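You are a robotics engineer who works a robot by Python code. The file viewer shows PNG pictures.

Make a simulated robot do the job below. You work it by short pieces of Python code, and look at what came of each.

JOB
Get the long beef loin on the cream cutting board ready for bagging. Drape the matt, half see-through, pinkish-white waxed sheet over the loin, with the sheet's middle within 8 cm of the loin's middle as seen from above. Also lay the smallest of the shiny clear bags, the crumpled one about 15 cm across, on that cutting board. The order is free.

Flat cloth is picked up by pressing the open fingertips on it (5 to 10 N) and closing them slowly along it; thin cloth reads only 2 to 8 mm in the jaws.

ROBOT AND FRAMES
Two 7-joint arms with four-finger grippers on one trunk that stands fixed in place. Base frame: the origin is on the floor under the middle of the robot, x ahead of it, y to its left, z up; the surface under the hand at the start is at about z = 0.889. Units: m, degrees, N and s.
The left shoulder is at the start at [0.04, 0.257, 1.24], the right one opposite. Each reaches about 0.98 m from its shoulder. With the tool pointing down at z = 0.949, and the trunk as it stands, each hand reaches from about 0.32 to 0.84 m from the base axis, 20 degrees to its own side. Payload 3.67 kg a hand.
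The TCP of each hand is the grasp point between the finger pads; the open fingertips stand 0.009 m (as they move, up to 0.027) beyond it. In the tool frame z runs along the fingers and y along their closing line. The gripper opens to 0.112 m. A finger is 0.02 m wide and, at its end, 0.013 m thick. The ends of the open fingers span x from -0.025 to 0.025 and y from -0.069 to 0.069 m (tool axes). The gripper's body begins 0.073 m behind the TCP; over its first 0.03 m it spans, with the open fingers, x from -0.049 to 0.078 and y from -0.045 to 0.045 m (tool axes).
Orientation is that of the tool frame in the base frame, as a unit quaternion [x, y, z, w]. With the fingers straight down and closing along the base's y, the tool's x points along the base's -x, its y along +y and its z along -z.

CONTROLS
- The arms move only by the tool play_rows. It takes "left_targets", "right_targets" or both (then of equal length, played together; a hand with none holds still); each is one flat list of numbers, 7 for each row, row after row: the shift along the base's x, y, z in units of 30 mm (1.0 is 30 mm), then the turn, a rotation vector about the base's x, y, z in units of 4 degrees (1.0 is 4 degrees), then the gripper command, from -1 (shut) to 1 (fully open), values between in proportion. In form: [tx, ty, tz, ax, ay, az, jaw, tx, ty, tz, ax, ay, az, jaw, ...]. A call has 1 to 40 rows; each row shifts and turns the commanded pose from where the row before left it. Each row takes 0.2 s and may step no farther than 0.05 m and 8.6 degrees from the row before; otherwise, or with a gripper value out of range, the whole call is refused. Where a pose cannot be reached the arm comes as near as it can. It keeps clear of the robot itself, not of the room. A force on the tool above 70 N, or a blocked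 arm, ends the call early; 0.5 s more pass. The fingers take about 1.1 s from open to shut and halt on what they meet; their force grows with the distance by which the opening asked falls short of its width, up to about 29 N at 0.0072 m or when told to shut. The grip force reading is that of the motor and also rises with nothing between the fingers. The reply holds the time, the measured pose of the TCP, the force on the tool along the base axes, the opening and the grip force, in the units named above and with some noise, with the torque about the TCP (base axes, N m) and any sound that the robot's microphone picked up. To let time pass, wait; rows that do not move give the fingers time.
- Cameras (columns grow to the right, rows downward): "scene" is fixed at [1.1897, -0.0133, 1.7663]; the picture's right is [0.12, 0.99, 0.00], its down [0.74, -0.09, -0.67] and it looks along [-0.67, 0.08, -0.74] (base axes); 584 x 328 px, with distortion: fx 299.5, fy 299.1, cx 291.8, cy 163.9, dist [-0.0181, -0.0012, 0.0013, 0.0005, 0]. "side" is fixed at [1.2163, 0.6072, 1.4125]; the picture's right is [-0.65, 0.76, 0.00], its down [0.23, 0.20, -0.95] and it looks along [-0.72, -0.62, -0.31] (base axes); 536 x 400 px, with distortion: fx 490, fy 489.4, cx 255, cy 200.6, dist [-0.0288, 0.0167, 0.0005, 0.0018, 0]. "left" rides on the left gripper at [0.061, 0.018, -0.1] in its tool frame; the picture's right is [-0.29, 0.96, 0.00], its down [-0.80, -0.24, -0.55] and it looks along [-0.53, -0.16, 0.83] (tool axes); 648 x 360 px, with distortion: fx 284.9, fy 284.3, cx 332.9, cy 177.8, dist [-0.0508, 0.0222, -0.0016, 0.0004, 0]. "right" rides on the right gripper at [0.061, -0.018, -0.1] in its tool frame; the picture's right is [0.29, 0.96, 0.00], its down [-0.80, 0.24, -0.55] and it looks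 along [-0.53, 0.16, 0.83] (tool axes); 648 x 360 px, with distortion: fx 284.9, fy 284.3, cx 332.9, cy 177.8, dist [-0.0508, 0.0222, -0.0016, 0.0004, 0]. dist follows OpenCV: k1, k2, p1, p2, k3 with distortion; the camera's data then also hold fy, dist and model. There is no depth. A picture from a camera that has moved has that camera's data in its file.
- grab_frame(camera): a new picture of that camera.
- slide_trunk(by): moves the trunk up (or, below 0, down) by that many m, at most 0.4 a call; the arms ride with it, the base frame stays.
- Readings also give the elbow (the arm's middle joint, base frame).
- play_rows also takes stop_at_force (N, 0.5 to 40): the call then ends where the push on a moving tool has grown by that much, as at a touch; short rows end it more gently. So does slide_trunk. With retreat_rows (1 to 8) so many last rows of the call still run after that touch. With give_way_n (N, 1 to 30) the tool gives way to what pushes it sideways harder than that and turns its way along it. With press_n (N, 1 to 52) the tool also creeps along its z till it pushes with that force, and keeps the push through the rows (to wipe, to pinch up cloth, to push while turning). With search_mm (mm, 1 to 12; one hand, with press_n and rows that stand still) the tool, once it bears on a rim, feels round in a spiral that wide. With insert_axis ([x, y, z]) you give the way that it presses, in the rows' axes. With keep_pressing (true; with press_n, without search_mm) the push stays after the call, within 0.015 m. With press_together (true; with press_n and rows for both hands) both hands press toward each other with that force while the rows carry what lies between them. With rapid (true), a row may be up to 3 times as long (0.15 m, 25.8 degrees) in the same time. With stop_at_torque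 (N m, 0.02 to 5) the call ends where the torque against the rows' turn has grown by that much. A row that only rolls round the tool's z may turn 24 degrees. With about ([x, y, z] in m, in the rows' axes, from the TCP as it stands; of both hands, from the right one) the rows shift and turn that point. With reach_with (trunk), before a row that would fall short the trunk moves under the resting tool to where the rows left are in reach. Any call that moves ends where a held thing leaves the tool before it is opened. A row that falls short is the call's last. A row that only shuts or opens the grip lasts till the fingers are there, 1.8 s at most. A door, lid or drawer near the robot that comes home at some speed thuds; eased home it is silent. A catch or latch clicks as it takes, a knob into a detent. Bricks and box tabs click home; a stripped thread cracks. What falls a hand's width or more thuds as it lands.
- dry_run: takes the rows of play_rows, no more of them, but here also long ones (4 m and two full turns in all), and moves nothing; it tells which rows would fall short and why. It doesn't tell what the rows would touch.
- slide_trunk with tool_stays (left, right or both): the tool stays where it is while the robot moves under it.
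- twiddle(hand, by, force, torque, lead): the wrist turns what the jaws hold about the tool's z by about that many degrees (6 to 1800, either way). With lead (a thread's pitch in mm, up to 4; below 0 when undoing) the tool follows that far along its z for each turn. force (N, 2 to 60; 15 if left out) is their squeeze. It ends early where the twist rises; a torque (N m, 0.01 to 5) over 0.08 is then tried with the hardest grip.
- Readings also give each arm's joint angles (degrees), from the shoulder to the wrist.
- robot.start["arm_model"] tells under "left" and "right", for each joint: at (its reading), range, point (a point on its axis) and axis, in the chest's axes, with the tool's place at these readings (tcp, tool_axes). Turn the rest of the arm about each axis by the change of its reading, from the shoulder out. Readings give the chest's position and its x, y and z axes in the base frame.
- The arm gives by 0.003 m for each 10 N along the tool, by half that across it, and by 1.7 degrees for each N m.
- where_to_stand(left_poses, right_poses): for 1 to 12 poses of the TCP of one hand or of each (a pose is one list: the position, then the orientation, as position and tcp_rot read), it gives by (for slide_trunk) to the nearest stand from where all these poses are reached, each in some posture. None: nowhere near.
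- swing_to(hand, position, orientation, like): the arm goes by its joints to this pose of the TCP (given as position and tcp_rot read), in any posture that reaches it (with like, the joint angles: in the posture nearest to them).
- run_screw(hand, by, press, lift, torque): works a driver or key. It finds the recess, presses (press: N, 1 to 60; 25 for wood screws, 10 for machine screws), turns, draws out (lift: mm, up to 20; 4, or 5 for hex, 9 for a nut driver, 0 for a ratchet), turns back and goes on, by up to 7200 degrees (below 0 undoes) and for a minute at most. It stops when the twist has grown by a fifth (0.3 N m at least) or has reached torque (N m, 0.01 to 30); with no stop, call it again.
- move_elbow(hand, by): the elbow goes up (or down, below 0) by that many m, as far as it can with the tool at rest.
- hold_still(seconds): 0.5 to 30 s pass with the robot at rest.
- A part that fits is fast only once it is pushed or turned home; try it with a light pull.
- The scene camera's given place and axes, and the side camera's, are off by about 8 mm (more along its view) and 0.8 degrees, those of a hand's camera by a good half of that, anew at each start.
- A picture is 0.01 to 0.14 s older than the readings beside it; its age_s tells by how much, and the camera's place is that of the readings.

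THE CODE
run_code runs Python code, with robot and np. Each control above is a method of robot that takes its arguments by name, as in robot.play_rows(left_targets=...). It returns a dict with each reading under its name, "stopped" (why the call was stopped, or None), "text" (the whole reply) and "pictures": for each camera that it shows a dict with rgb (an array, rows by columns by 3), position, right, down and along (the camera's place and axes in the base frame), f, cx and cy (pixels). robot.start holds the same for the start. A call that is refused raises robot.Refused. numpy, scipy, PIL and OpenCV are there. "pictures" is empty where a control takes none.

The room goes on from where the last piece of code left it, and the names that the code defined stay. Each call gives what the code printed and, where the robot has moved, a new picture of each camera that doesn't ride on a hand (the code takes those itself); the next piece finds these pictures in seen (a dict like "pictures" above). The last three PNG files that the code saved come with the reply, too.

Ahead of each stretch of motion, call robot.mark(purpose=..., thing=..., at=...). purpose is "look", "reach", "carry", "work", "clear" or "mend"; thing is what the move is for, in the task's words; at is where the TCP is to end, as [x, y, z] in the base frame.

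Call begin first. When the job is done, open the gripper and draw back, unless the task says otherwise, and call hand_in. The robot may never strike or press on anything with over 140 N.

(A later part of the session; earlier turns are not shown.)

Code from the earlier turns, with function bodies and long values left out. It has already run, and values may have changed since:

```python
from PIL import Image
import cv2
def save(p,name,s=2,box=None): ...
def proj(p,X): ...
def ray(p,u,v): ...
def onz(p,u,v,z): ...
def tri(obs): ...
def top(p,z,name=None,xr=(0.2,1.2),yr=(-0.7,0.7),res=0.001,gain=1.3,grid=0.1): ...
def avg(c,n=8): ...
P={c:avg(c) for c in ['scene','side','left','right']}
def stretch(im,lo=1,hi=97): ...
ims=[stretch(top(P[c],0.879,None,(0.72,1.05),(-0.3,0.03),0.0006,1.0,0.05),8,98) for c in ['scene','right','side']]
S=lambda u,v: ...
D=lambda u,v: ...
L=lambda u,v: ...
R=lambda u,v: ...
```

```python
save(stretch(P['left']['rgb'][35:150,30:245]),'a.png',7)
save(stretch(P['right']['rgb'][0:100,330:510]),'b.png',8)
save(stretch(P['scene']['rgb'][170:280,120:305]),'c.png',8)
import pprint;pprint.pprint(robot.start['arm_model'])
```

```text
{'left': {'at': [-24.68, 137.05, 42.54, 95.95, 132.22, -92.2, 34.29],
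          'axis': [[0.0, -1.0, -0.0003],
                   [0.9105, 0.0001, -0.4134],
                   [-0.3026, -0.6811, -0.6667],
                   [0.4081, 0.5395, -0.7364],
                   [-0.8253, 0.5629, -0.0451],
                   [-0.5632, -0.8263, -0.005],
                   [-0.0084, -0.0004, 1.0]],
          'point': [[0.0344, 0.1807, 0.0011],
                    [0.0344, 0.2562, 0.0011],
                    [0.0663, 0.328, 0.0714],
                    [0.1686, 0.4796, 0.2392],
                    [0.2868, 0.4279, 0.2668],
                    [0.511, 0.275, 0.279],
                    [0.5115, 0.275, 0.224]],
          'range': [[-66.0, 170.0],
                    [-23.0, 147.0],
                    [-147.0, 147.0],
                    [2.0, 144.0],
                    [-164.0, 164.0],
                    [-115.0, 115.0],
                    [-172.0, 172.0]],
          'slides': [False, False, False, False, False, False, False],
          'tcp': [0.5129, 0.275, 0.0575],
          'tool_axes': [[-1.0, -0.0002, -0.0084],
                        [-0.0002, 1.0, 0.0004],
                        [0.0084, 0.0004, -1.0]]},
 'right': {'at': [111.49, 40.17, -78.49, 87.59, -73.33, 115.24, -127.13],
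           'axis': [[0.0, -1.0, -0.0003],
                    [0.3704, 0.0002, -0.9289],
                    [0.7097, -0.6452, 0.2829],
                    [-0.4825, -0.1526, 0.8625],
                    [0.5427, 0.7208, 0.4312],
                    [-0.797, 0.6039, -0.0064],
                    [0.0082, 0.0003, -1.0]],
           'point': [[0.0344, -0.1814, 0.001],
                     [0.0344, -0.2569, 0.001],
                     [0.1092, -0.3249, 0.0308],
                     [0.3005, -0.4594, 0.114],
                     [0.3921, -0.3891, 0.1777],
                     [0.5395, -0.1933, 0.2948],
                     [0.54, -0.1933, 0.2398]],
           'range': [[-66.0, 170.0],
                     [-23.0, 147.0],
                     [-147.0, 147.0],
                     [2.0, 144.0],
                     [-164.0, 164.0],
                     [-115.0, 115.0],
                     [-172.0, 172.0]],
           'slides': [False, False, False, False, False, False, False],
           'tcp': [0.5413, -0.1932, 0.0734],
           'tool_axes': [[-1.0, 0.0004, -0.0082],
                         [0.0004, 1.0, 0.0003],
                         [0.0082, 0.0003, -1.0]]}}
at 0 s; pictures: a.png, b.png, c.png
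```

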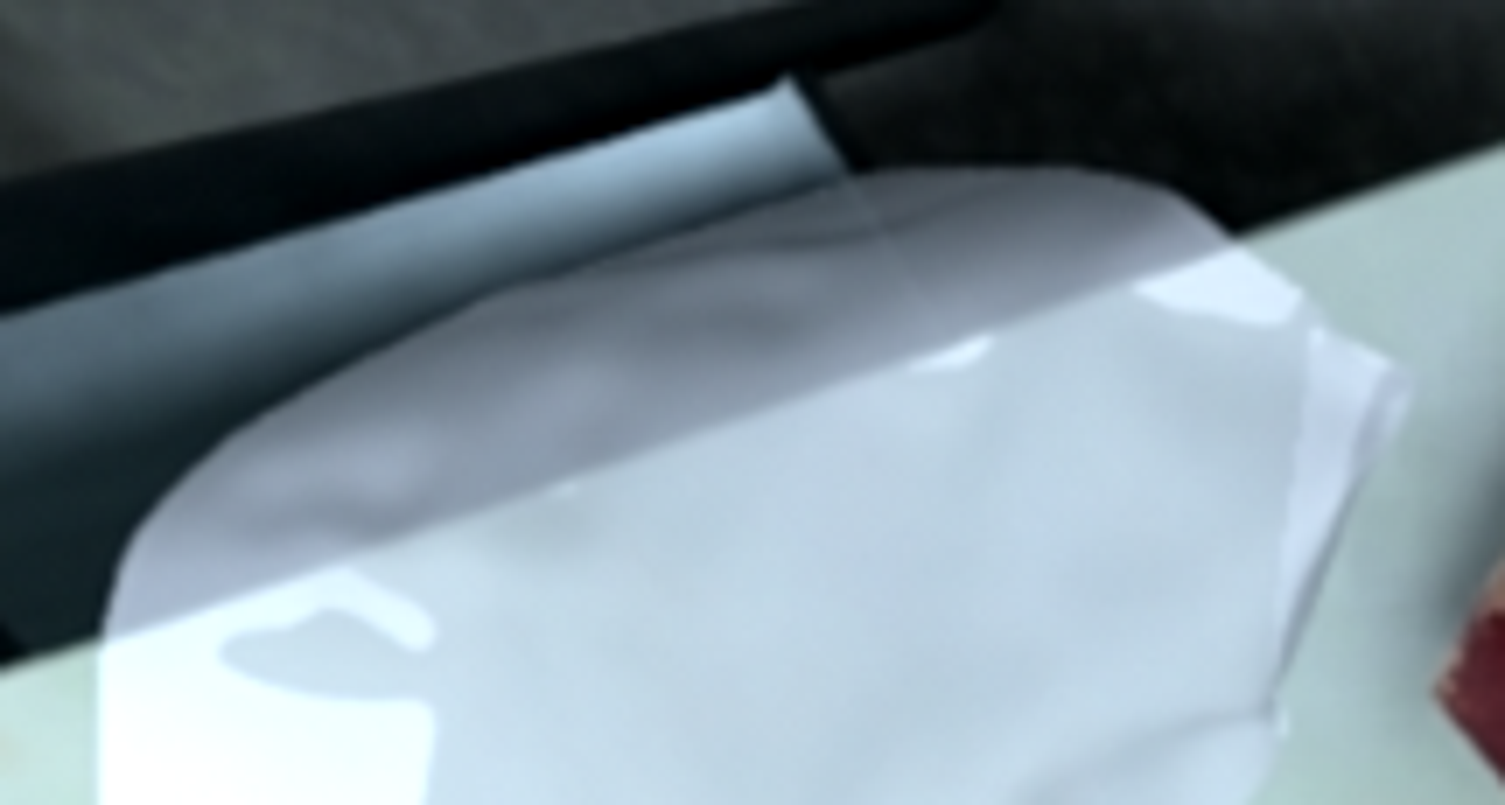

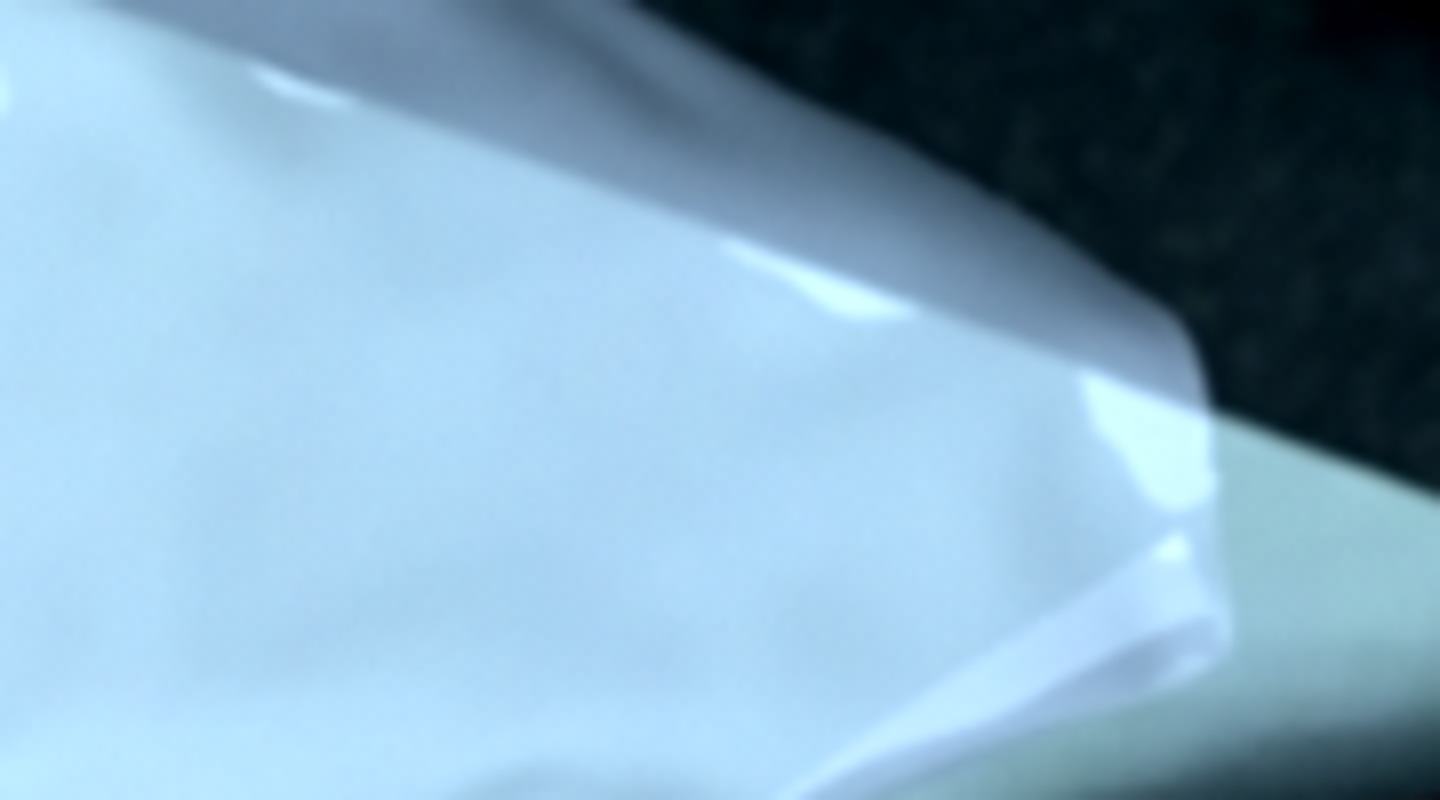

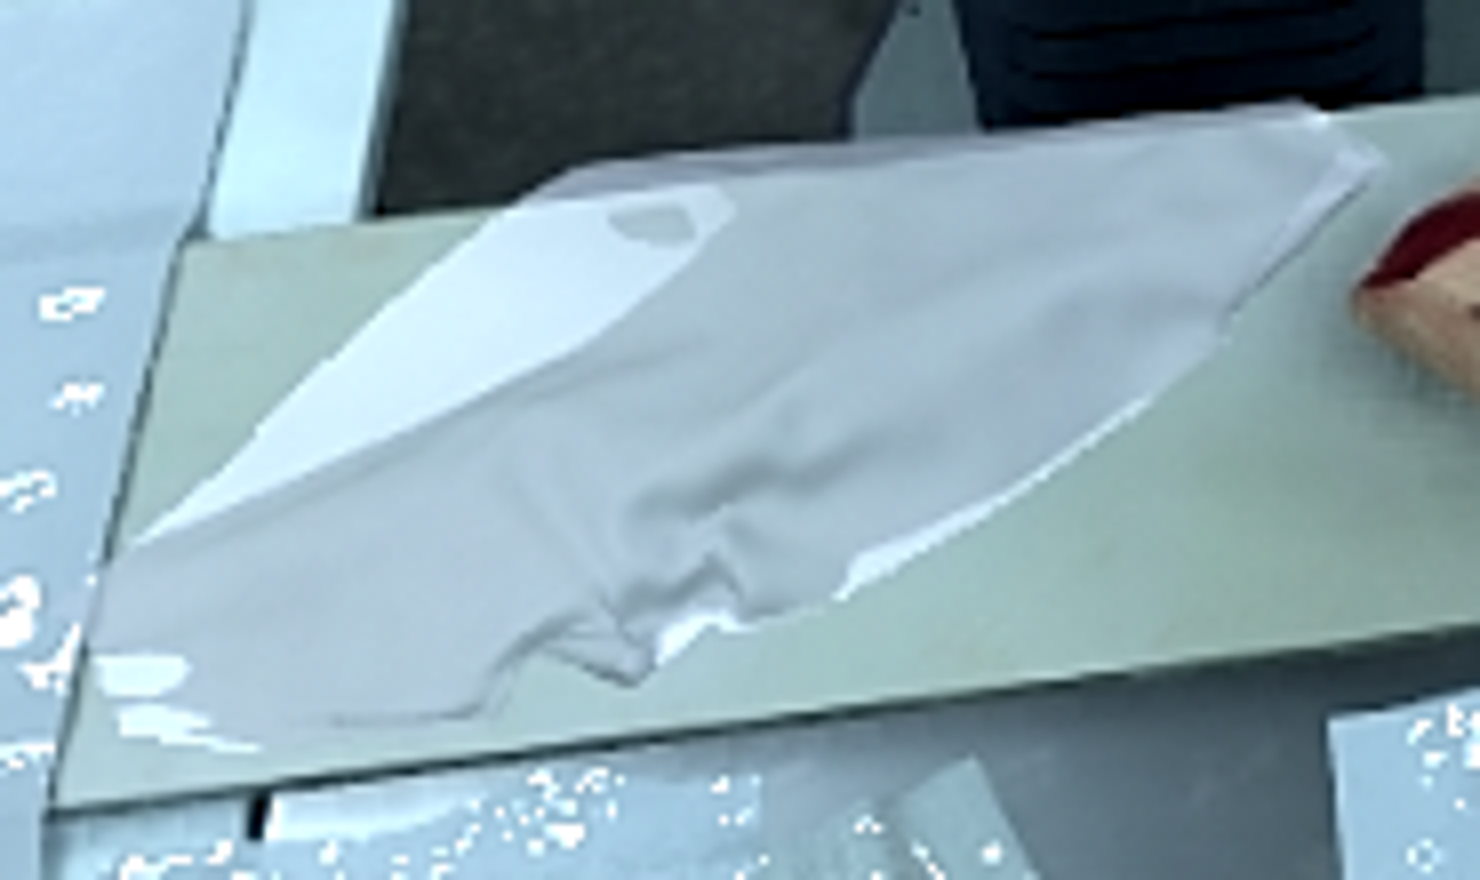

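```python
from scipy.spatial.transform import Rotation as Ro, Slerp
DOWN=Ro.from_quat([0,1,0,0])
def ori(yaw,tilt=0,roll=0):
    # tilt>0: fingertips point outward (+x after yaw); roll>0: fingertips point to +y after yaw
    return Ro.from_euler('z',yaw,degrees=True)*Ro.from_euler('y',-tilt,degrees=True)*Ro.from_euler('x',roll,degrees=True)*DOWN
st=dict(robot.start)
def pose(h): return np.array(st[h+'_position'],float),Ro.from_quat(st[h+'_tcp_rot'])
jaw=lambda g:float(np.clip(g/0.056-1,-1,1))
def bez(pts,s):
    pts=[np.array(p,float) for p in pts]
    while len(pts)>1: pts=[a*(1-s)+b*s for a,b in zip(pts[:-1],pts[1:])]
    return pts[0]
def ease(n):
    t=np.linspace(0,1,n+1);return 0.35*t+0.65*(3*t*t-2*t**3)
def path(p0,R0,pts,R1,g0,g1,n):
    ss=ease(n);sl=Slerp([0,1],Ro.concatenate([R0,R1]))
    u=np.linspace(0,1,200);C=np.array([bez([p0]+list(pts),s) for s in u])
    l=np.r_[0,np.cumsum(np.linalg.norm(np.diff(C,axis=0),axis=1))]+u*1e-9;l/=l[-1]
    ps=[bez([p0]+list(pts),np.interp(s,l,u)) for s in ss];Rs=sl(np.clip(ss,0,1));rows=[]
    for i in range(n):
        rows+=list((ps[i+1]-ps[i])/0.03)+list(np.degrees((Rs[i+1]*Rs[i].inv()).as_rotvec())/4)+[jaw(g0+(g1-g0)*ss[i+1])]
    return [float(x) for x in rows]
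def show(r):
    for k,v in r.items():
        if k not in('text','pictures','chest axes'): print(k,v)
def play(**k):
    r=robot.play_rows(**k);st.update({a:b for a,b in r.items() if a!='pictures'});print(r['text']);return r
GL=np.array([0.552,-0.025]);GR=np.array([0.648,-0.365]);YAW=16
pz=lambda p,R:[float(x) for x in list(p)+list(R.as_quat())]
print(robot.where_to_stand(left_poses=[pz([*GL,0.905],ori(YAW)),pz([0.50,0.47,1.08],ori(33))],right_poses=[pz([*GR,0.905],ori(YAW)),pz([0.67,0.21,1.03],ori(33))])['text'])
for t in [0,10,15,20,25]:
    print(t,robot.where_to_stand(right_poses=[pz([0.67,0.21,1.03],ori(33,t)),pz([0.67,0.21,1.17],ori(33,t))])['text'])
    print(t,'bag',robot.where_to_stand(right_poses=[pz([0.84,-0.14,0.9],ori(20,t))])['text'])
rl=path(*pose('left'),[[0.55,0.0,1.2],[*GL,1.08],[*GL,0.94]],ori(YAW),0.112,0.08,17)
rr=path(*pose('right'),[[0.63,-0.34,1.2],[*GR,1.08],[*GR,0.94]],ori(YAW),0.112,0.08,17)
print(robot.dry_run(left_targets=rl,right_targets=rr)['text'])
```

```text
by: None
0 by: None
0 bag by: None
10 by: None
10 bag by: None
15 by: None
15 bag by: None
20 by: 0.1
20 bag by: None
25 by: 0.0
25 bag by: None
left hand would fall short: row 8, 9, 10, 11, 12, 13, 15 (row 8: joint 1, 2 at its end (1 is at the shoulder); short by 0.021 m and 1.0 degrees; another posture of the arm reaches the last pose; with reach_with the robot looks for a place from which the rows are in reach)
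at 0 s; pictures: scene, side
```

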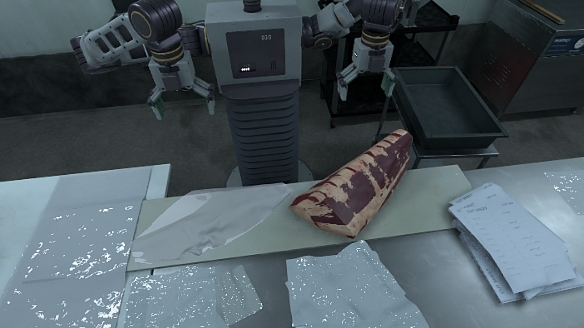

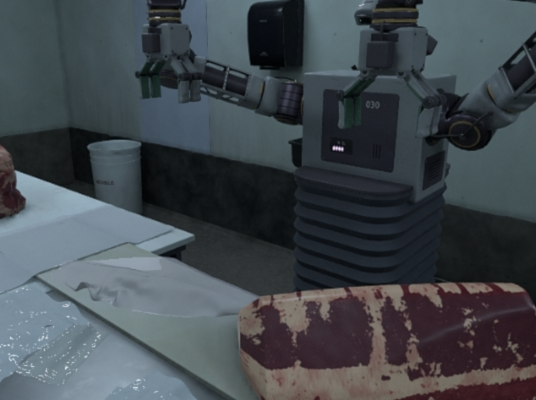

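```python
def wts(**k):
    try: return robot.where_to_stand(**k)['text']
    except Exception as e: return str(e)
print('L grasp',wts(left_poses=[pz([*GL,0.905],ori(YAW))]))
print('R grasp',wts(right_poses=[pz([*GR,0.905],ori(YAW))]))
print('L place',wts(left_poses=[pz([0.50,0.47,1.08],ori(33))]))
for x in [0.74,0.76,0.78,0.80,0.82,0.84,0.86]:
    print(x,[ (t,wts(right_poses=[pz([x,-0.145,0.9],ori(15,t))])) for t in [0,10,20,25,30,35,40]])
def dry1(h,p,R,n=20,mid=None):
    p0,R0=pose(h)
    rows=path(p0,R0,([mid] if mid is not None else [])+[p],R,0.112,0.08,n)
    return robot.dry_run(**{h+'_targets':rows})['text']
for t in [10,20,25,30]:
    print(t,dry1('right',[0.83,-0.145,0.9],ori(15,t)))
for t in [0,10,20]:
    print(t,dry1('right',[0.67,0.21,1.03],ori(33,t)))
```

```text
L grasp by: 0.0
R grasp by: -0.1
L place by: 0.0
0.74 [(0, 'by: -0.1'), (10, 'by: -0.1'), (20, 'by: -0.1'), (25, 'by: -0.1'), (30, 'by: -0.1'), (35, 'by: 0.0'), (40, 'by: 0.0')]
0.76 [(0, 'by: None'), (10, 'by: -0.1'), (20, 'by: -0.1'), (25, 'by: -0.1'), (30, 'by: -0.1'), (35, 'by: -0.1'), (40, 'by: -0.1')]
0.78 [(0, 'by: None'), (10, 'by: -0.1'), (20, 'by: -0.1'), (25, 'by: -0.1'), (30, 'by: -0.1'), (35, 'by: -0.1'), (40, 'by: -0.1')]
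0.8 [(0, 'by: None'), (10, 'by: None'), (20, 'by: -0.1'), (25, 'by: -0.1'), (30, 'by: -0.1'), (35, 'by: -0.1'), (40, 'by: -0.1')]
0.82 [(0, 'by: None'), (10, 'by: None'), (20, 'by: -0.1'), (25, 'by: -0.1'), (30, 'by: -0.1'), (35, 'by: -0.1'), (40, 'by: -0.1')]
0.84 [(0, 'by: None'), (10, 'by: None'), (20, 'by: None'), (25, 'by: -0.1'), (30, 'by: -0.1'), (35, 'by: -0.1'), (40, 'by: -0.1')]
0.86 [(0, 'by: None'), (10, 'by: None'), (20, 'by: None'), (25, 'by: None'), (30, 'by: None'), (35, 'by: -0.1'), (40, 'by: -0.1')]
10 right hand would fall short: row 18, 19, 20 (row 18: joint 7 at its end (1 is at the shoulder); short by 0.013 m and 0.0 degrees; no clear posture reaches the last pose from here; it does with the tool turned by [8.0, -29.0, 0.0] degrees about the base axes; with reach_with the robot looks for a place from which the rows are in reach)
20 every row is in reach
25 every row is in reach
30 every row is in reach
0 right hand would fall short: row 17, 18, 19, 20 (row 17: joint 2 at its end (1 is at the shoulder); short by 0.004 m and 0.0 degrees; no clear posture reaches the last pose from here; it does with the tool turned by [16.0, -25.0, 0.0] degrees about the base axes; with reach_with the robot looks for a place from which the rows are in reach)
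10 every row is in reach
20 every row is in reach
at 0 s; pictures: scene, side
```

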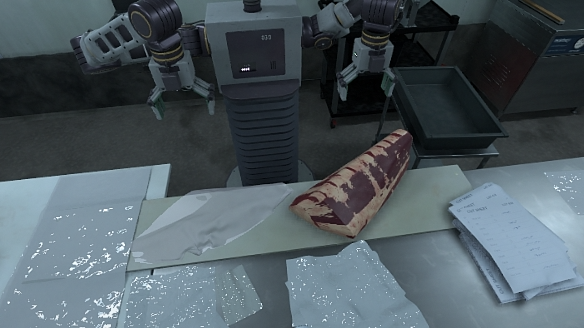

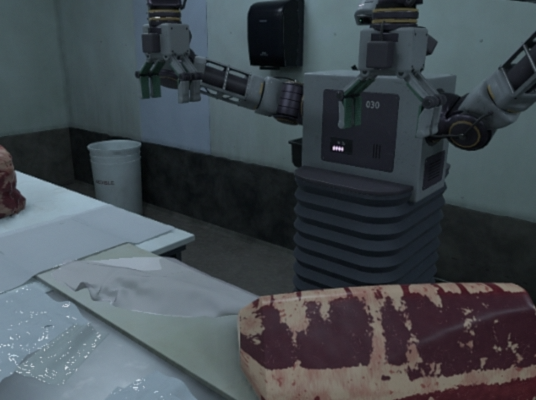

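```python
def chain(h,segs,start=None):
    p,R=start if start else pose(h);rows=[]
    for pts,R1,g0,g1,n in segs:
        rows+=path(p,R,pts,R1,g0,g1,n);p=np.array(pts[-1],float);R=R1
    return rows
for nm,mid in dict(a=[[0.55,0.1,1.15],[*GL,1.05]],b=[[0.60,0.1,1.17],[0.58,-0.025,1.08]],c=[[0.56,0.2,1.15],[0.57,-0.025,1.1]],d=[[0.64,0.15,1.2],[0.60,-0.025,1.08]]).items():
    rl=path(*pose('left'),mid+[[*GL,0.94]],ori(YAW),0.112,0.08,17)
    rr=path(*pose('right'),[[0.63,-0.34,1.2],[*GR,1.08],[*GR,0.94]],ori(YAW),0.112,0.08,17)
    print(nm,robot.dry_run(left_targets=rl,right_targets=rr)['text'])
```

```text
a left hand would fall short: row 9, 10, 11, 12, 13, 14, 15, 16 (row 9: joint 1, 2 at its end (1 is at the shoulder); short by 0.004 m and 0.0 degrees; another posture of the arm reaches the last pose; with reach_with the robot looks for a place from which the rows are in reach)
b left hand would fall short: row 8, 9, 10, 11, 12, 13, 14, 17 (row 8: joint 1, 2 at its end (1 is at the shoulder); short by 0.008 m and 0.0 degrees; another posture of the arm reaches the last pose; with reach_with the robot looks for a place from which the rows are in reach)
c left hand would fall short: row 10, 11, 12, 13, 14, 15, 17 (row 10: joint 1, 2 at its end (1 is at the shoulder); short by 0.038 m and 1.0 degrees; another posture of the arm reaches the last pose; with reach_with the robot looks for a place from which the rows are in reach)
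d left hand would fall short: row 8, 9, 10, 11, 12, 13, 15 (row 8: joint 1, 2 at its end (1 is at the shoulder); short by 0.026 m and 1.0 degrees; another posture of the arm reaches the last pose; with reach_with the robot looks for a place from which the rows are in reach)
at 0 s; pictures: scene, side
```

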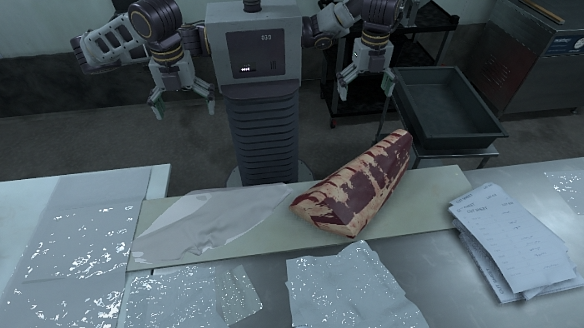

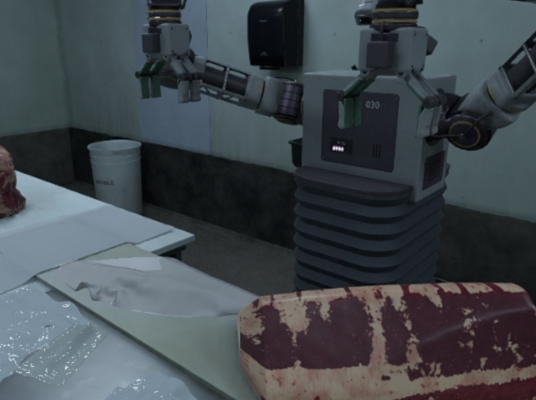

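```python
from scipy.optimize import least_squares
AM=robot.start['arm_model']
def fk(h,q,full=False):
    m=AM[h];Rm=np.eye(3);t=np.zeros(3);pts=[]
    for i in range(7):
        a=np.array(m['axis'][i]);a=a/np.linalg.norm(a);p=np.array(m['point'][i])
        pts.append(Rm@p+t)
        Ri=cv2.Rodrigues(a*np.radians(q[i]-m['at'][i]))[0]
        t=Rm@(p-Ri@p)+t;Rm=Rm@Ri
    C=np.array(st['chest axes']).T;c=np.array(st['chest position'])
    p=C@(Rm@np.array(m['tcp'])+t)+c;Rt=C@Rm@np.array(m['tool_axes']).T
    if full: return p,Rt,np.array([C@x+c for x in pts])
    return p,Rt
def ik(h,p,Rt,q0,w=1e-5):
    rg=np.array(AM[h]['range']);Rt=Rt.as_matrix();q0=np.clip(q0,rg[:,0]+1,rg[:,1]-1)
    def f(q):
        a,b=fk(h,q);return np.r_[a-p,0.2*Ro.from_matrix(b@Rt.T).as_rotvec(),w*(q-q0)]
    s=least_squares(f,q0,bounds=(rg[:,0],rg[:,1]),max_nfev=60);return s.x,np.linalg.norm(s.fun[:6])
q0=np.array(st['left_joint angles']);print(fk('left',q0)[0])
rng=np.random.default_rng(0);rg=np.array(AM['left']['range'])
T=np.array([0.55,0.03,1.16]);sol=[]
for i in range(60):
    q,e=ik('left',T,ori(YAW),rng.uniform(rg[:,0],rg[:,1]))
    if e<2e-3:
        ps=np.array([fk('left',q0+(q-q0)*s)[0] for s in np.linspace(0,1,21)])
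        d=(T-ps[0])/np.linalg.norm(T-ps[0]);dev=np.linalg.norm(np.cross(ps-ps[0],d),axis=1).max()
        sol.append((np.abs(q-q0).sum().round(),q.round(),round(dev,3),ps[:,2].min().round(3),fk('left',q,True)[2][3].round(2)))
for s in sorted(sol,key=lambda s:s[0]):print(*s)
```

```text
[0.51846308 0.27483115 1.29466781]
455.0 [  83.   21.  -63.   91.   83. -115.   83.] 0.256 1.086 [0.38 0.35 1.22]
455.0 [  83.   21.  -63.   91.   83. -115.   83.] 0.256 1.086 [0.38 0.35 1.22]
455.0 [  83.   21.  -63.   91.   83. -115.   83.] 0.256 1.086 [0.38 0.35 1.22]
455.0 [  83.   21.  -63.   91.   83. -115.   83.] 0.256 1.086 [0.38 0.35 1.22]
455.0 [  83.   21.  -63.   91.   83. -115.   83.] 0.256 1.086 [0.38 0.35 1.22]
455.0 [  83.   21.  -63.   91.   83. -115.   83.] 0.256 1.086 [0.38 0.35 1.22]
458.0 [ 101.   25.  -85.   91.  101. -100.   82.] 0.226 1.117 [0.36 0.38 1.31]
459.0 [105.  26. -89.  91. 103. -97.  82.] 0.222 1.121 [0.36 0.38 1.32]
460.0 [107.  26. -92.  91. 105. -95.  81.] 0.218 1.125 [0.36 0.38 1.34]
463.0 [112.  25. -98.  91. 110. -92.  80.] 0.212 1.132 [0.35 0.38 1.36]
471.0 [ 116.   24. -103.   91.  113.  -88.   79.] 0.207 1.137 [0.34 0.37 1.38]
502.0 [ 132.   18. -124.   91.  131.  -76.   71.] 0.185 1.155 [0.3  0.34 1.46]
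902.0 [ 92.  24. -74.  90. -88. 107. -97.] 0.2 1.16 [0.37 0.37 1.26]
902.0 [ 83.  21. -63.  90. -97. 115. -97.] 0.192 1.156 [0.38 0.35 1.22]
902.0 [ 90.  23. -71.  90. -89. 109. -97.] 0.198 1.16 [0.37 0.37 1.25]
902.0 [ 83.  21. -63.  90. -97. 115. -97.] 0.192 1.156 [0.38 0.35 1.22]
904.0 [ 98.  25. -81.  90. -82. 102. -97.] 0.206 1.16 [0.37 0.38 1.29]
912.0 [109.  25. -94.  90. -73.  94. -99.] 0.219 1.16 [0.35 0.38 1.34]
914.0 [ 112.   25.  -98.   90.  -71.   92. -100.] 0.224 1.16 [0.35 0.38 1.36]
916.0 [ 113.   25.  -99.   90.  -69.   91. -100.] 0.226 1.16 [0.35 0.38 1.37]
918.0 [ 115.   25. -102.   90.  -68.   89. -101.] 0.229 1.16 [0.34 0.37 1.37]
951.0 [ 139.   13. -132.   90.  -39.   71. -114.] 0.275 1.16 [0.29 0.31 1.49]
at 0 s; pictures: none, as the robot has not moved
```

```python
for T in [np.array([0.55,0.06,1.19]),np.array([0.55,0.02,1.16])]:
  for qq in [[116,24,-103,91,113,-88,79],[128,20,-118,91,127,-79,74]]:
    q,e=ik('left',T,ori(YAW),np.array(qq,float));print(T,q.round(),e)
    for s in np.linspace(0,1,9):
        p,Rt,J=fk('left',q0+(q-q0)*s,True);print('  ',p.round(3),Rt[:,2].round(2),J[5].round(2))
```

```text
[0.55 0.06 1.19] [ 118.   28. -102.   91.  115.  -91.   77.] 1.3449212314760662e-07
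   [0.518 0.275 1.295] [ 0.  0. -1.] [0.52 0.27 1.52]
   [0.497 0.419 1.314] [ 0.11 -0.12 -0.99] [0.47 0.45 1.53]
   [0.472 0.503 1.277] [ 0.19 -0.3  -0.94] [0.43 0.57 1.48]
   [0.478 0.51  1.215] [ 0.2  -0.49 -0.85] [0.43 0.62 1.4 ]
   [0.514 0.444 1.167] [ 0.13 -0.63 -0.76] [0.49 0.58 1.34]
   [0.551 0.331 1.155] [-0.01 -0.67 -0.74] [0.55 0.48 1.32]
   [0.564 0.206 1.167] [-0.12 -0.58 -0.81] [0.59 0.33 1.35]
   [0.556 0.107 1.18 ] [-0.14 -0.34 -0.93] [0.59 0.18 1.39]
   [0.55 0.06 1.19] [ 0. -0. -1.] [0.55 0.06 1.41]
[0.55 0.06 1.19] [ 131.   24. -118.   91.  127.  -82.   71.] 1.3188509087931724e-07
   [0.518 0.275 1.295] [ 0.  0. -1.] [0.52 0.27 1.52]
   [0.496 0.421 1.313] [ 0.12 -0.16 -0.98] [0.47 0.46 1.53]
   [0.474 0.5   1.272] [ 0.21 -0.37 -0.9 ] [0.43 0.58 1.47]
   [0.488 0.491 1.21 ] [ 0.22 -0.58 -0.78] [0.44 0.62 1.38]
   [0.528 0.405 1.172] [ 0.12 -0.73 -0.67] [0.5  0.57 1.32]
   [0.558 0.275 1.17 ] [-0.04 -0.75 -0.66] [0.57 0.44 1.31]
   [0.558 0.148 1.181] [-0.17 -0.63 -0.76] [0.6  0.29 1.35]
   [0.543 0.068 1.184] [-0.17 -0.36 -0.92] [0.58 0.15 1.39]
   [0.55 0.06 1.19] [ 0. -0. -1.] [0.55 0.06 1.41]
[0.55 0.02 1.16] [ 116.   23. -103.   90.  114.  -88.   79.] 8.173058228286526e-08
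   [0.518 0.275 1.295] [ 0.  0. -1.] [0.52 0.27 1.52]
   [0.499 0.421 1.31 ] [ 0.12 -0.14 -0.98] [0.47 0.45 1.53]
   [0.477 0.505 1.267] [ 0.19 -0.32 -0.93] [0.43 0.58 1.47]
   [0.487 0.507 1.199] [ 0.2  -0.51 -0.83] [0.44 0.62 1.38]
   [0.526 0.432 1.149] [ 0.12 -0.66 -0.74] [0.5  0.58 1.31]
   [0.563 0.307 1.136] [-0.02 -0.69 -0.72] [0.57 0.46 1.3 ]
   [0.572 0.173 1.147] [-0.15 -0.59 -0.79] [0.6  0.3  1.32]
   [0.558 0.068 1.157] [-0.15 -0.35 -0.92] [0.59 0.14 1.36]
   [0.55 0.02 1.16] [ 0. -0. -1.] [0.55 0.02 1.38]
[0.55 0.02 1.16] [ 128.   19. -118.   90.  126.  -79.   74.] 7.056157485196017e-08
   [0.518 0.275 1.295] [ 0.  0. -1.] [0.52 0.27 1.52]
   [0.498 0.423 1.309] [ 0.13 -0.17 -0.98] [0.47 0.46 1.53]
   [0.479 0.5   1.264] [ 0.22 -0.39 -0.89] [0.43 0.59 1.46]
   [0.498 0.486 1.197] [ 0.22 -0.61 -0.76] [0.45 0.62 1.37]
   [0.54  0.39  1.158] [ 0.12 -0.75 -0.65] [0.51 0.56 1.3 ]
   [0.569 0.249 1.156] [-0.06 -0.78 -0.63] [0.58 0.42 1.29]
   [0.562 0.113 1.166] [-0.2  -0.65 -0.74] [0.61 0.26 1.33]
   [0.542 0.028 1.162] [-0.19 -0.37 -0.91] [0.58 0.11 1.36]
   [0.55 0.02 1.16] [ 0. -0. -1.] [0.55 0.02 1.38]
at 0 s; pictures: none, as the robot has not moved
```

```python
T=np.array([0.55,0.06,1.21]);q,e=ik('left',T,ori(YAW),np.array([126,26,-112,91,122,-85,73.]))
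robot.mark(purpose='reach',thing='waxed sheet',at=[float(GL[0]),float(GL[1]),0.91])
try:
    r=robot.swing_to(hand='left',position=T.tolist(),orientation=ori(YAW).as_quat().tolist(),like=q.tolist())
    st.update({a:b for a,b in r.items() if a!='pictures'});print(r['text'])
    rl=path(*pose('left'),[[0.552,-0.02,1.13],[*GL,1.05],[*GL,0.94]],ori(YAW),0.112,0.08,15)
    rr=path(*pose('right'),[[0.63,-0.34,1.2],[*GR,1.08],[*GR,0.94]],ori(YAW),0.112,0.08,15)
    print(robot.dry_run(left_targets=rl,right_targets=rr)['text'])
except robot.Refused as e: print('refused',e)
```

```text
t: 11.0
left_position: [0.5498, 0.0602, 1.2099]
left_tcp_rot: [-0.138, 0.99, 0.001, -0.002]
left_ft_force: [1.1, 0.3, 0.7]
left_torque: [0.01, 0.03, -0.01]
left_finger_gap: 0.112
left_grasp_force: 0.1
left_joint angles: [126.8, 26.5, -109.7, 90.7, 122.5, -88.5, 73.9]
left_elbow: [0.3067, 0.3872, 1.4279]
right_position: [0.5538, -0.1933, 1.3071]
right_tcp_rot: [0.001, 1.0, 0.0, 0.0]
right_ft_force: [0.1, -0.1, -0.7]
right_torque: [0.02, 0.0, -0.04]
right_finger_gap: 0.112
right_grasp_force: 0.0
right_joint angles: [111.4, 40.2, -78.3, 87.6, -73.3, 115.4, -127.0]
right_elbow: [0.3057, -0.4585, 1.3481]
trunk travel left (down, up): [-0.361, 0.153]
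chest position: [0.006, -0.0003, 1.2384]
chest axes: [[1.0, 0.0, -0.0049], [0.0, 1.0, 0.0005], [0.0049, -0.0005, 1.0]]
every row is in reach
at 11 s; pictures: scene, side
```

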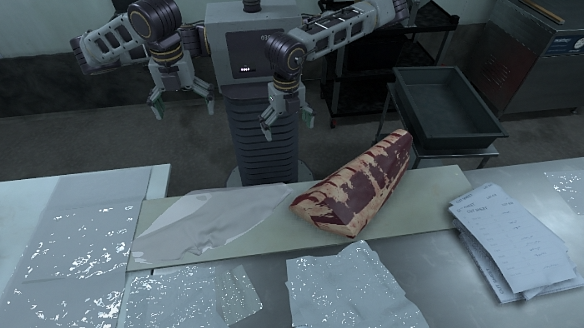

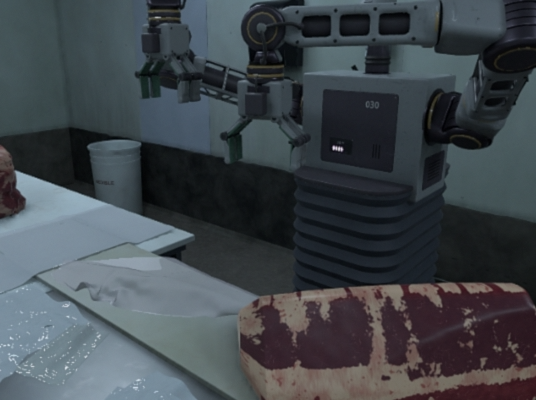

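```python
P2=avg('left',4);top(P2,0.889,'a.png',xr=(0.3,1.1),yr=(-0.6,0.7));save(P2,'b.png',2)
ax=np.array([-0.545,0.838]);nx=np.array([0.838,0.545]);M=np.array([0.562,0.328])
for tilt in [10,15,20]:
  for off in [0.0,0.04]:
    EL=M+ax*0.14+nx*off;ER=M-ax*0.14+nx*off
    rl=chain('left',[([[0.552,-0.02,1.13],[*GL,1.05],[*GL,0.905]],ori(YAW),.112,.08,12),([[0.56,-0.06,1.15]],ori(YAW),.08,.08,7),([[*EL,1.23]],ori(33,tilt),.08,.08,14),([[*EL,1.08]],ori(33,tilt),.08,.08,5)])
    rr=chain('right',[([[0.63,-0.34,1.2],[*GR,1.08],[*GR,0.905]],ori(YAW),.112,.08,12),([[0.64,-0.33,1.15]],ori(YAW),.08,.08,7),([[*ER,1.19]],ori(33,tilt),.08,.08,14),([[*ER,1.04]],ori(33,tilt),.08,.08,5)])
    print(tilt,off,EL,ER,robot.dry_run(left_targets=rl,right_targets=rr)['text'])
```

```text
10 0.0 [0.4857  0.44532] [0.6383  0.21068] every row is in reach
10 0.04 [0.51922 0.46712] [0.67182 0.23248] right hand would fall short: row 32, 33, 34, 35, 36, 37, 38 (row 32: joint 2 at its end (1 is at the shoulder); short by 0.026 m and 1.0 degrees; no clear posture reaches the last pose from here; with reach_with the robot looks for a place from which the rows are in reach)
15 0.0 [0.4857  0.44532] [0.6383  0.21068] every row is in reach
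15 0.04 [0.51922 0.46712] [0.67182 0.23248] right hand would fall short: row 33, 34 (row 33: joint 2 at its end (1 is at the shoulder); short by 0.017 m and 1.0 degrees; no clear posture reaches the last pose from here; with reach_with the robot looks for a place from which the rows are in reach)
20 0.0 [0.4857  0.44532] [0.6383  0.21068] every row is in reach
20 0.04 [0.51922 0.46712] [0.67182 0.23248] every row is in reach
at 11 s; pictures: scene, side, a.png, b.png
```

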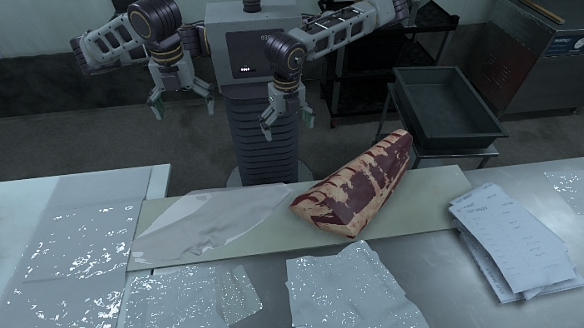

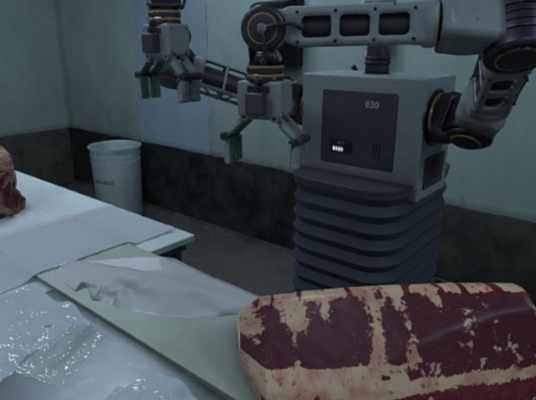

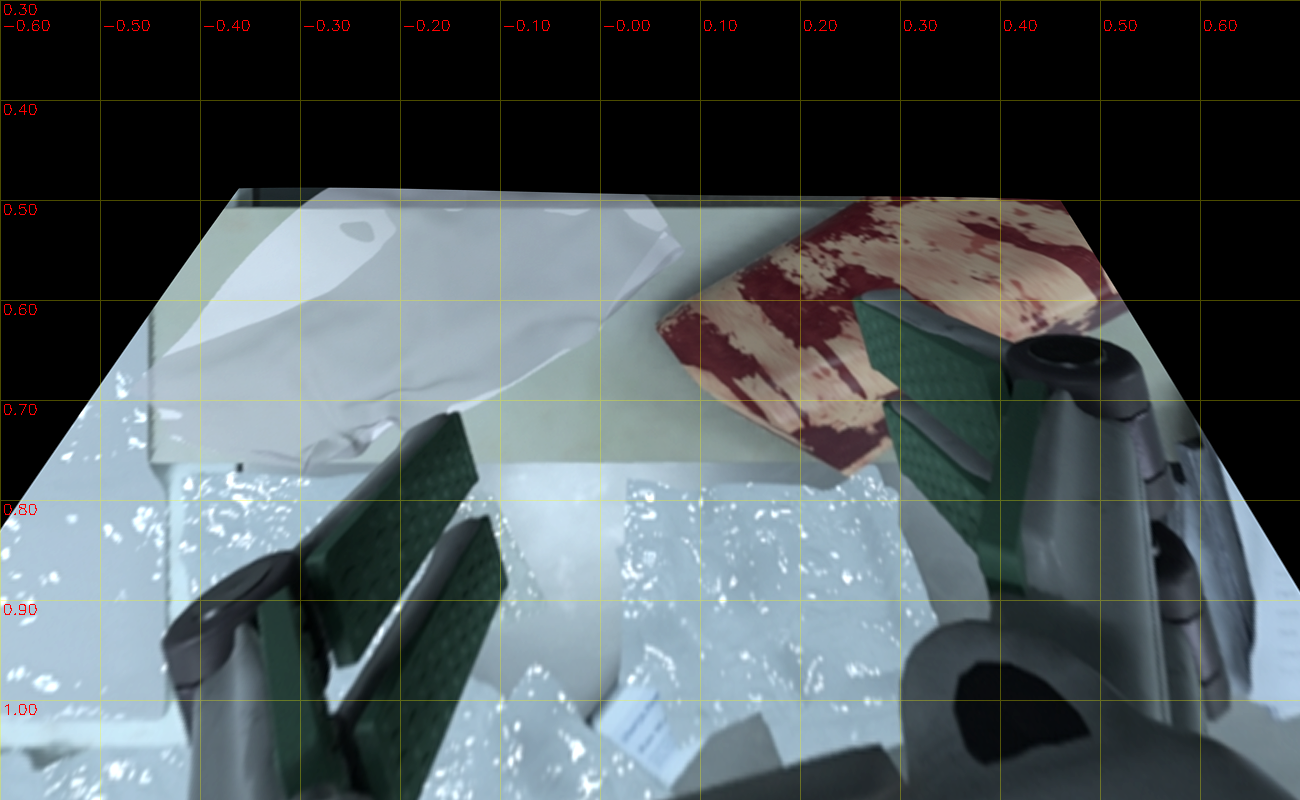

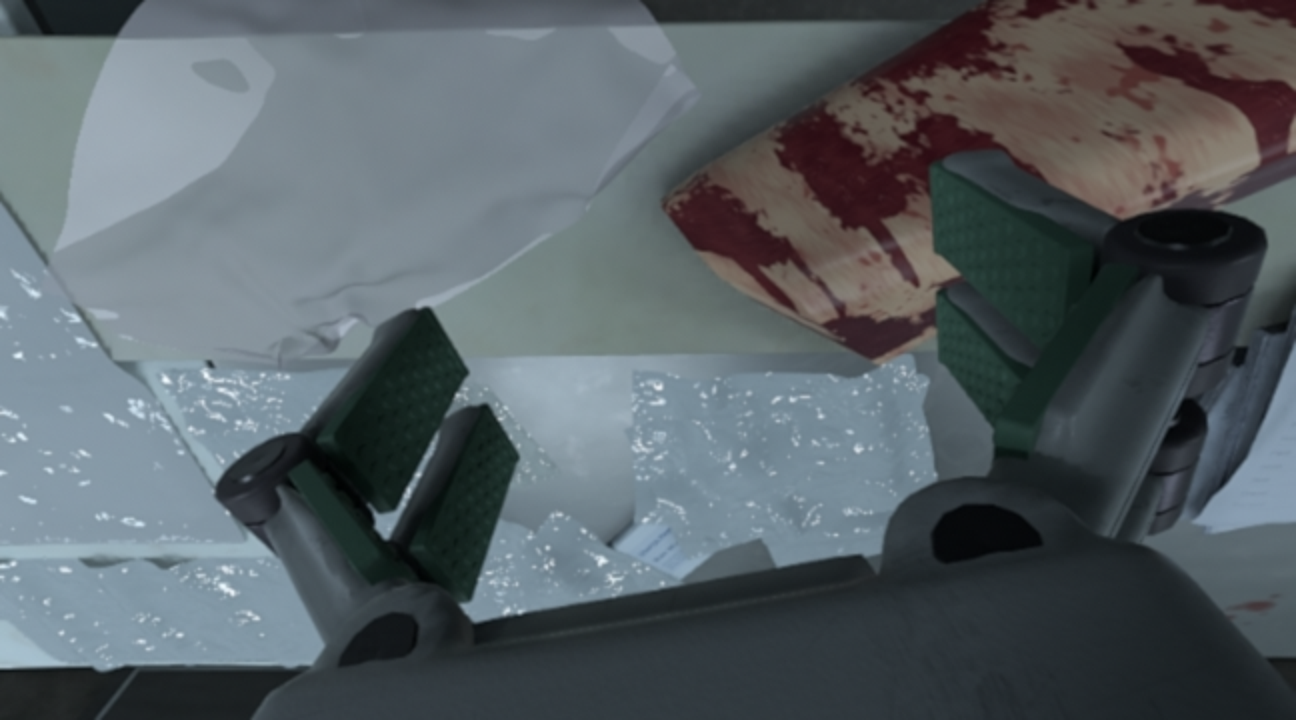

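```python
GL=np.array([0.556,-0.025]);GR=np.array([0.650,-0.358])
rl=path(*pose('left'),[[0.554,-0.02,1.13],[*GL,1.05],[*GL,0.922]],ori(YAW),0.112,0.08,15)
rr=path(*pose('right'),[[0.63,-0.34,1.2],[*GR,1.08],[*GR,0.922]],ori(YAW),0.112,0.08,15)
robot.mark(purpose='reach',thing='waxed sheet',at=[float(GR[0]),float(GR[1]),0.91])
r=play(left_targets=rl,right_targets=rr)
def hands():
    H={h:avg(h,3) for h in ['left','right']};save(np.clip(np.vstack([H['left']['rgb'],H['right']['rgb']])*1.3,0,255),'b.png',2);return H
def fixed():
    F={h:avg(h,4) for h in ['scene','side']};save(np.clip(F['scene']['rgb']*1.4,0,255),'a.png',3);save(np.clip(F['side']['rgb']*1.5,0,255),'c.png',3);return F
H=hands()
```

```text
t: 15.3
left_position: [0.5555, -0.025, 0.9219]
left_tcp_rot: [-0.14, 0.99, -0.002, 0.001]
left_ft_force: [-0.4, 0.4, 0.3]
left_torque: [0.03, 0.03, 0.03]
left_finger_gap: 0.0799
left_grasp_force: 0.1
left_joint angles: [105.2, 11.5, -121.2, 87.3, 107.9, -63.4, 83.5]
left_elbow: [0.3827, 0.2999, 1.3172]
right_position: [0.6474, -0.3561, 0.9232]
right_tcp_rot: [-0.138, 0.99, 0.002, -0.001]
right_ft_force: [0.2, 0.4, 0.8]
right_torque: [0.0, 0.0, 0.0]
right_finger_gap: 0.0797
right_grasp_force: 0.1
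right_joint angles: [90.6, 51.6, -103.1, 80.3, -87.4, 77.4, -167.5]
right_elbow: [0.2828, -0.5109, 1.2352]
left joints allow a turn about the tool's z of: [250.0, -100.0]
right joints allow a turn about the tool's z of: [340.0, 0.0]
trunk travel left (down, up): [-0.361, 0.153]
chest position: [0.0066, -0.0026, 1.2389]
chest axes: [[1.0, 0.0, -0.0053], [0.0, 1.0, 0.0015], [0.0053, -0.0015, 1.0]]
at 15 s; pictures: scene, side, b.png
```

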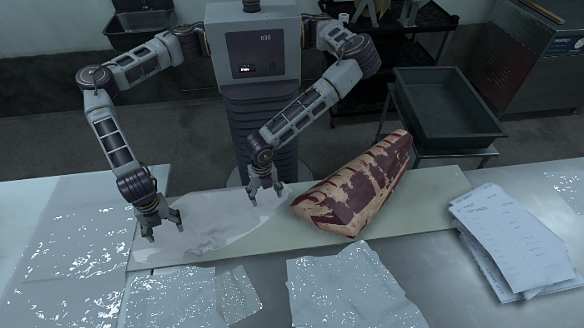

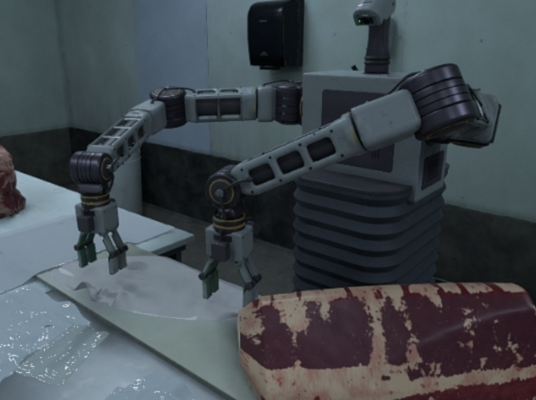

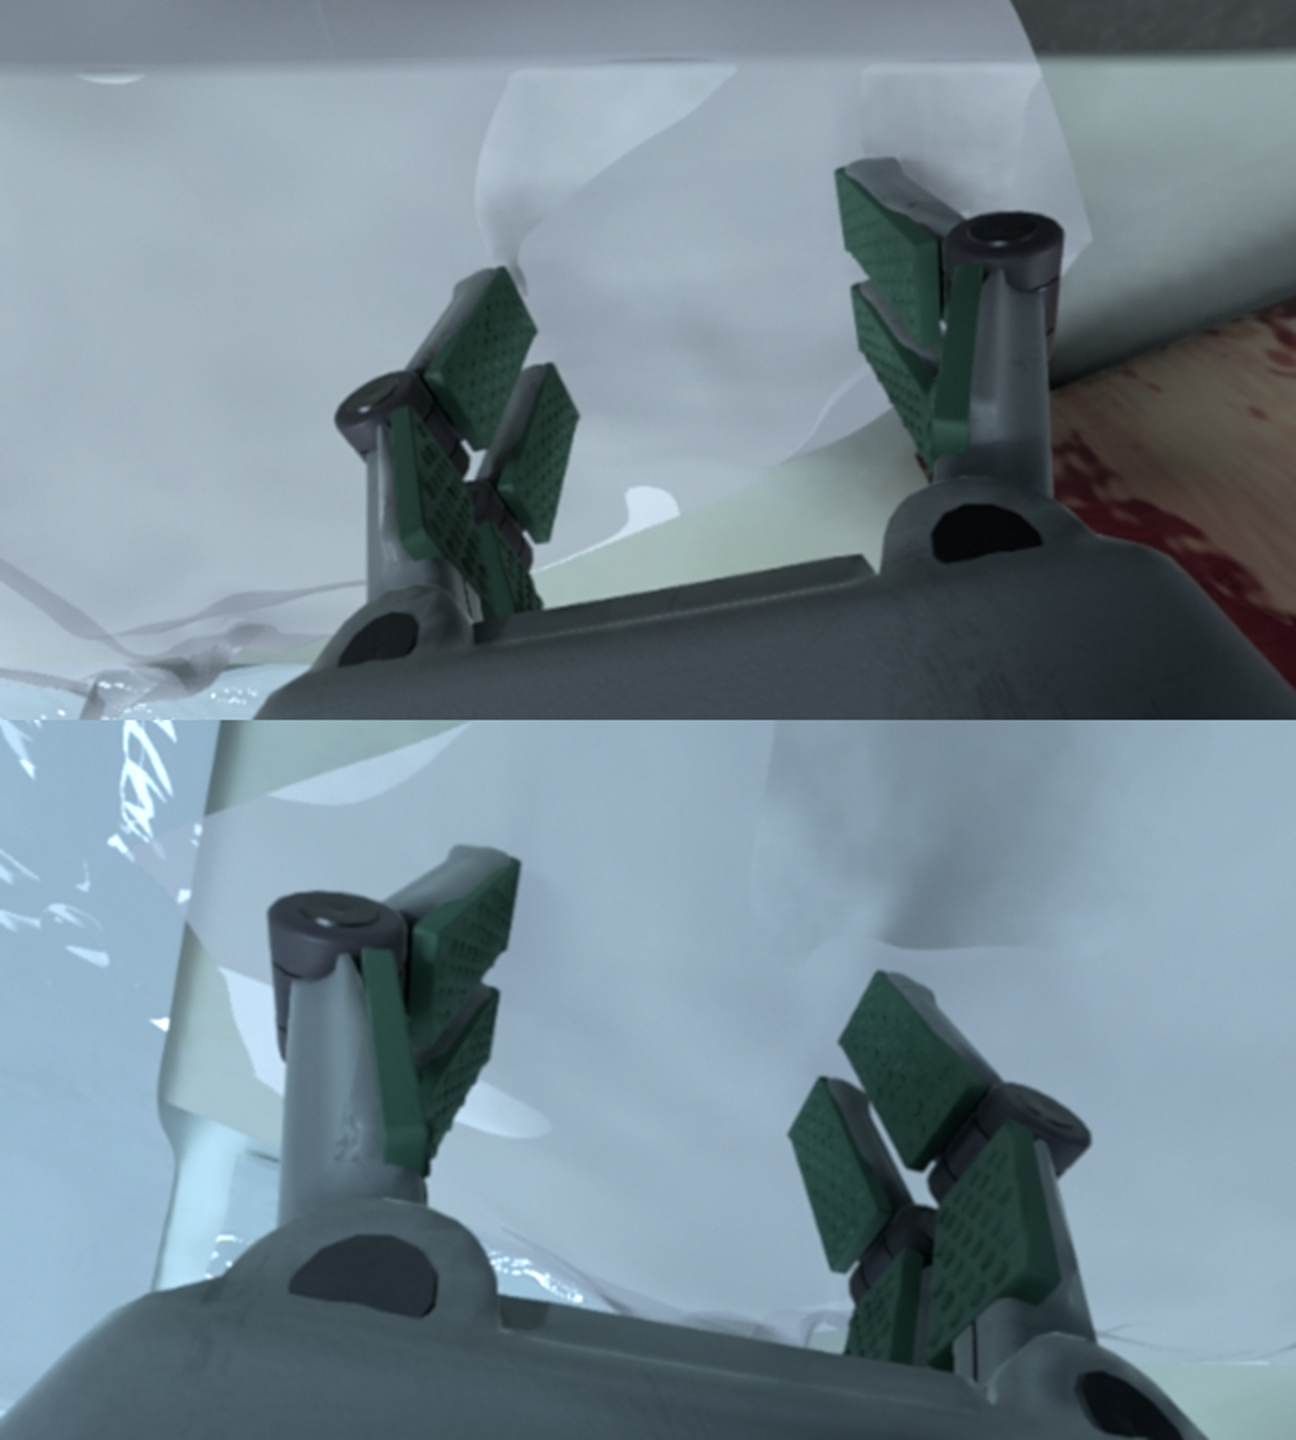

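```python
F={h:avg(h,4) for h in ['scene','side']}
save(stretch(F['scene']['rgb'][170:280,120:305]),'a.png',8)
save(np.vstack([stretch(P['side']['rgb'][230:330,20:280]),stretch(F['side']['rgb'][230:330,20:280])]),'c.png',6)
```

```text
at 15 s; pictures: a.png, c.png
```

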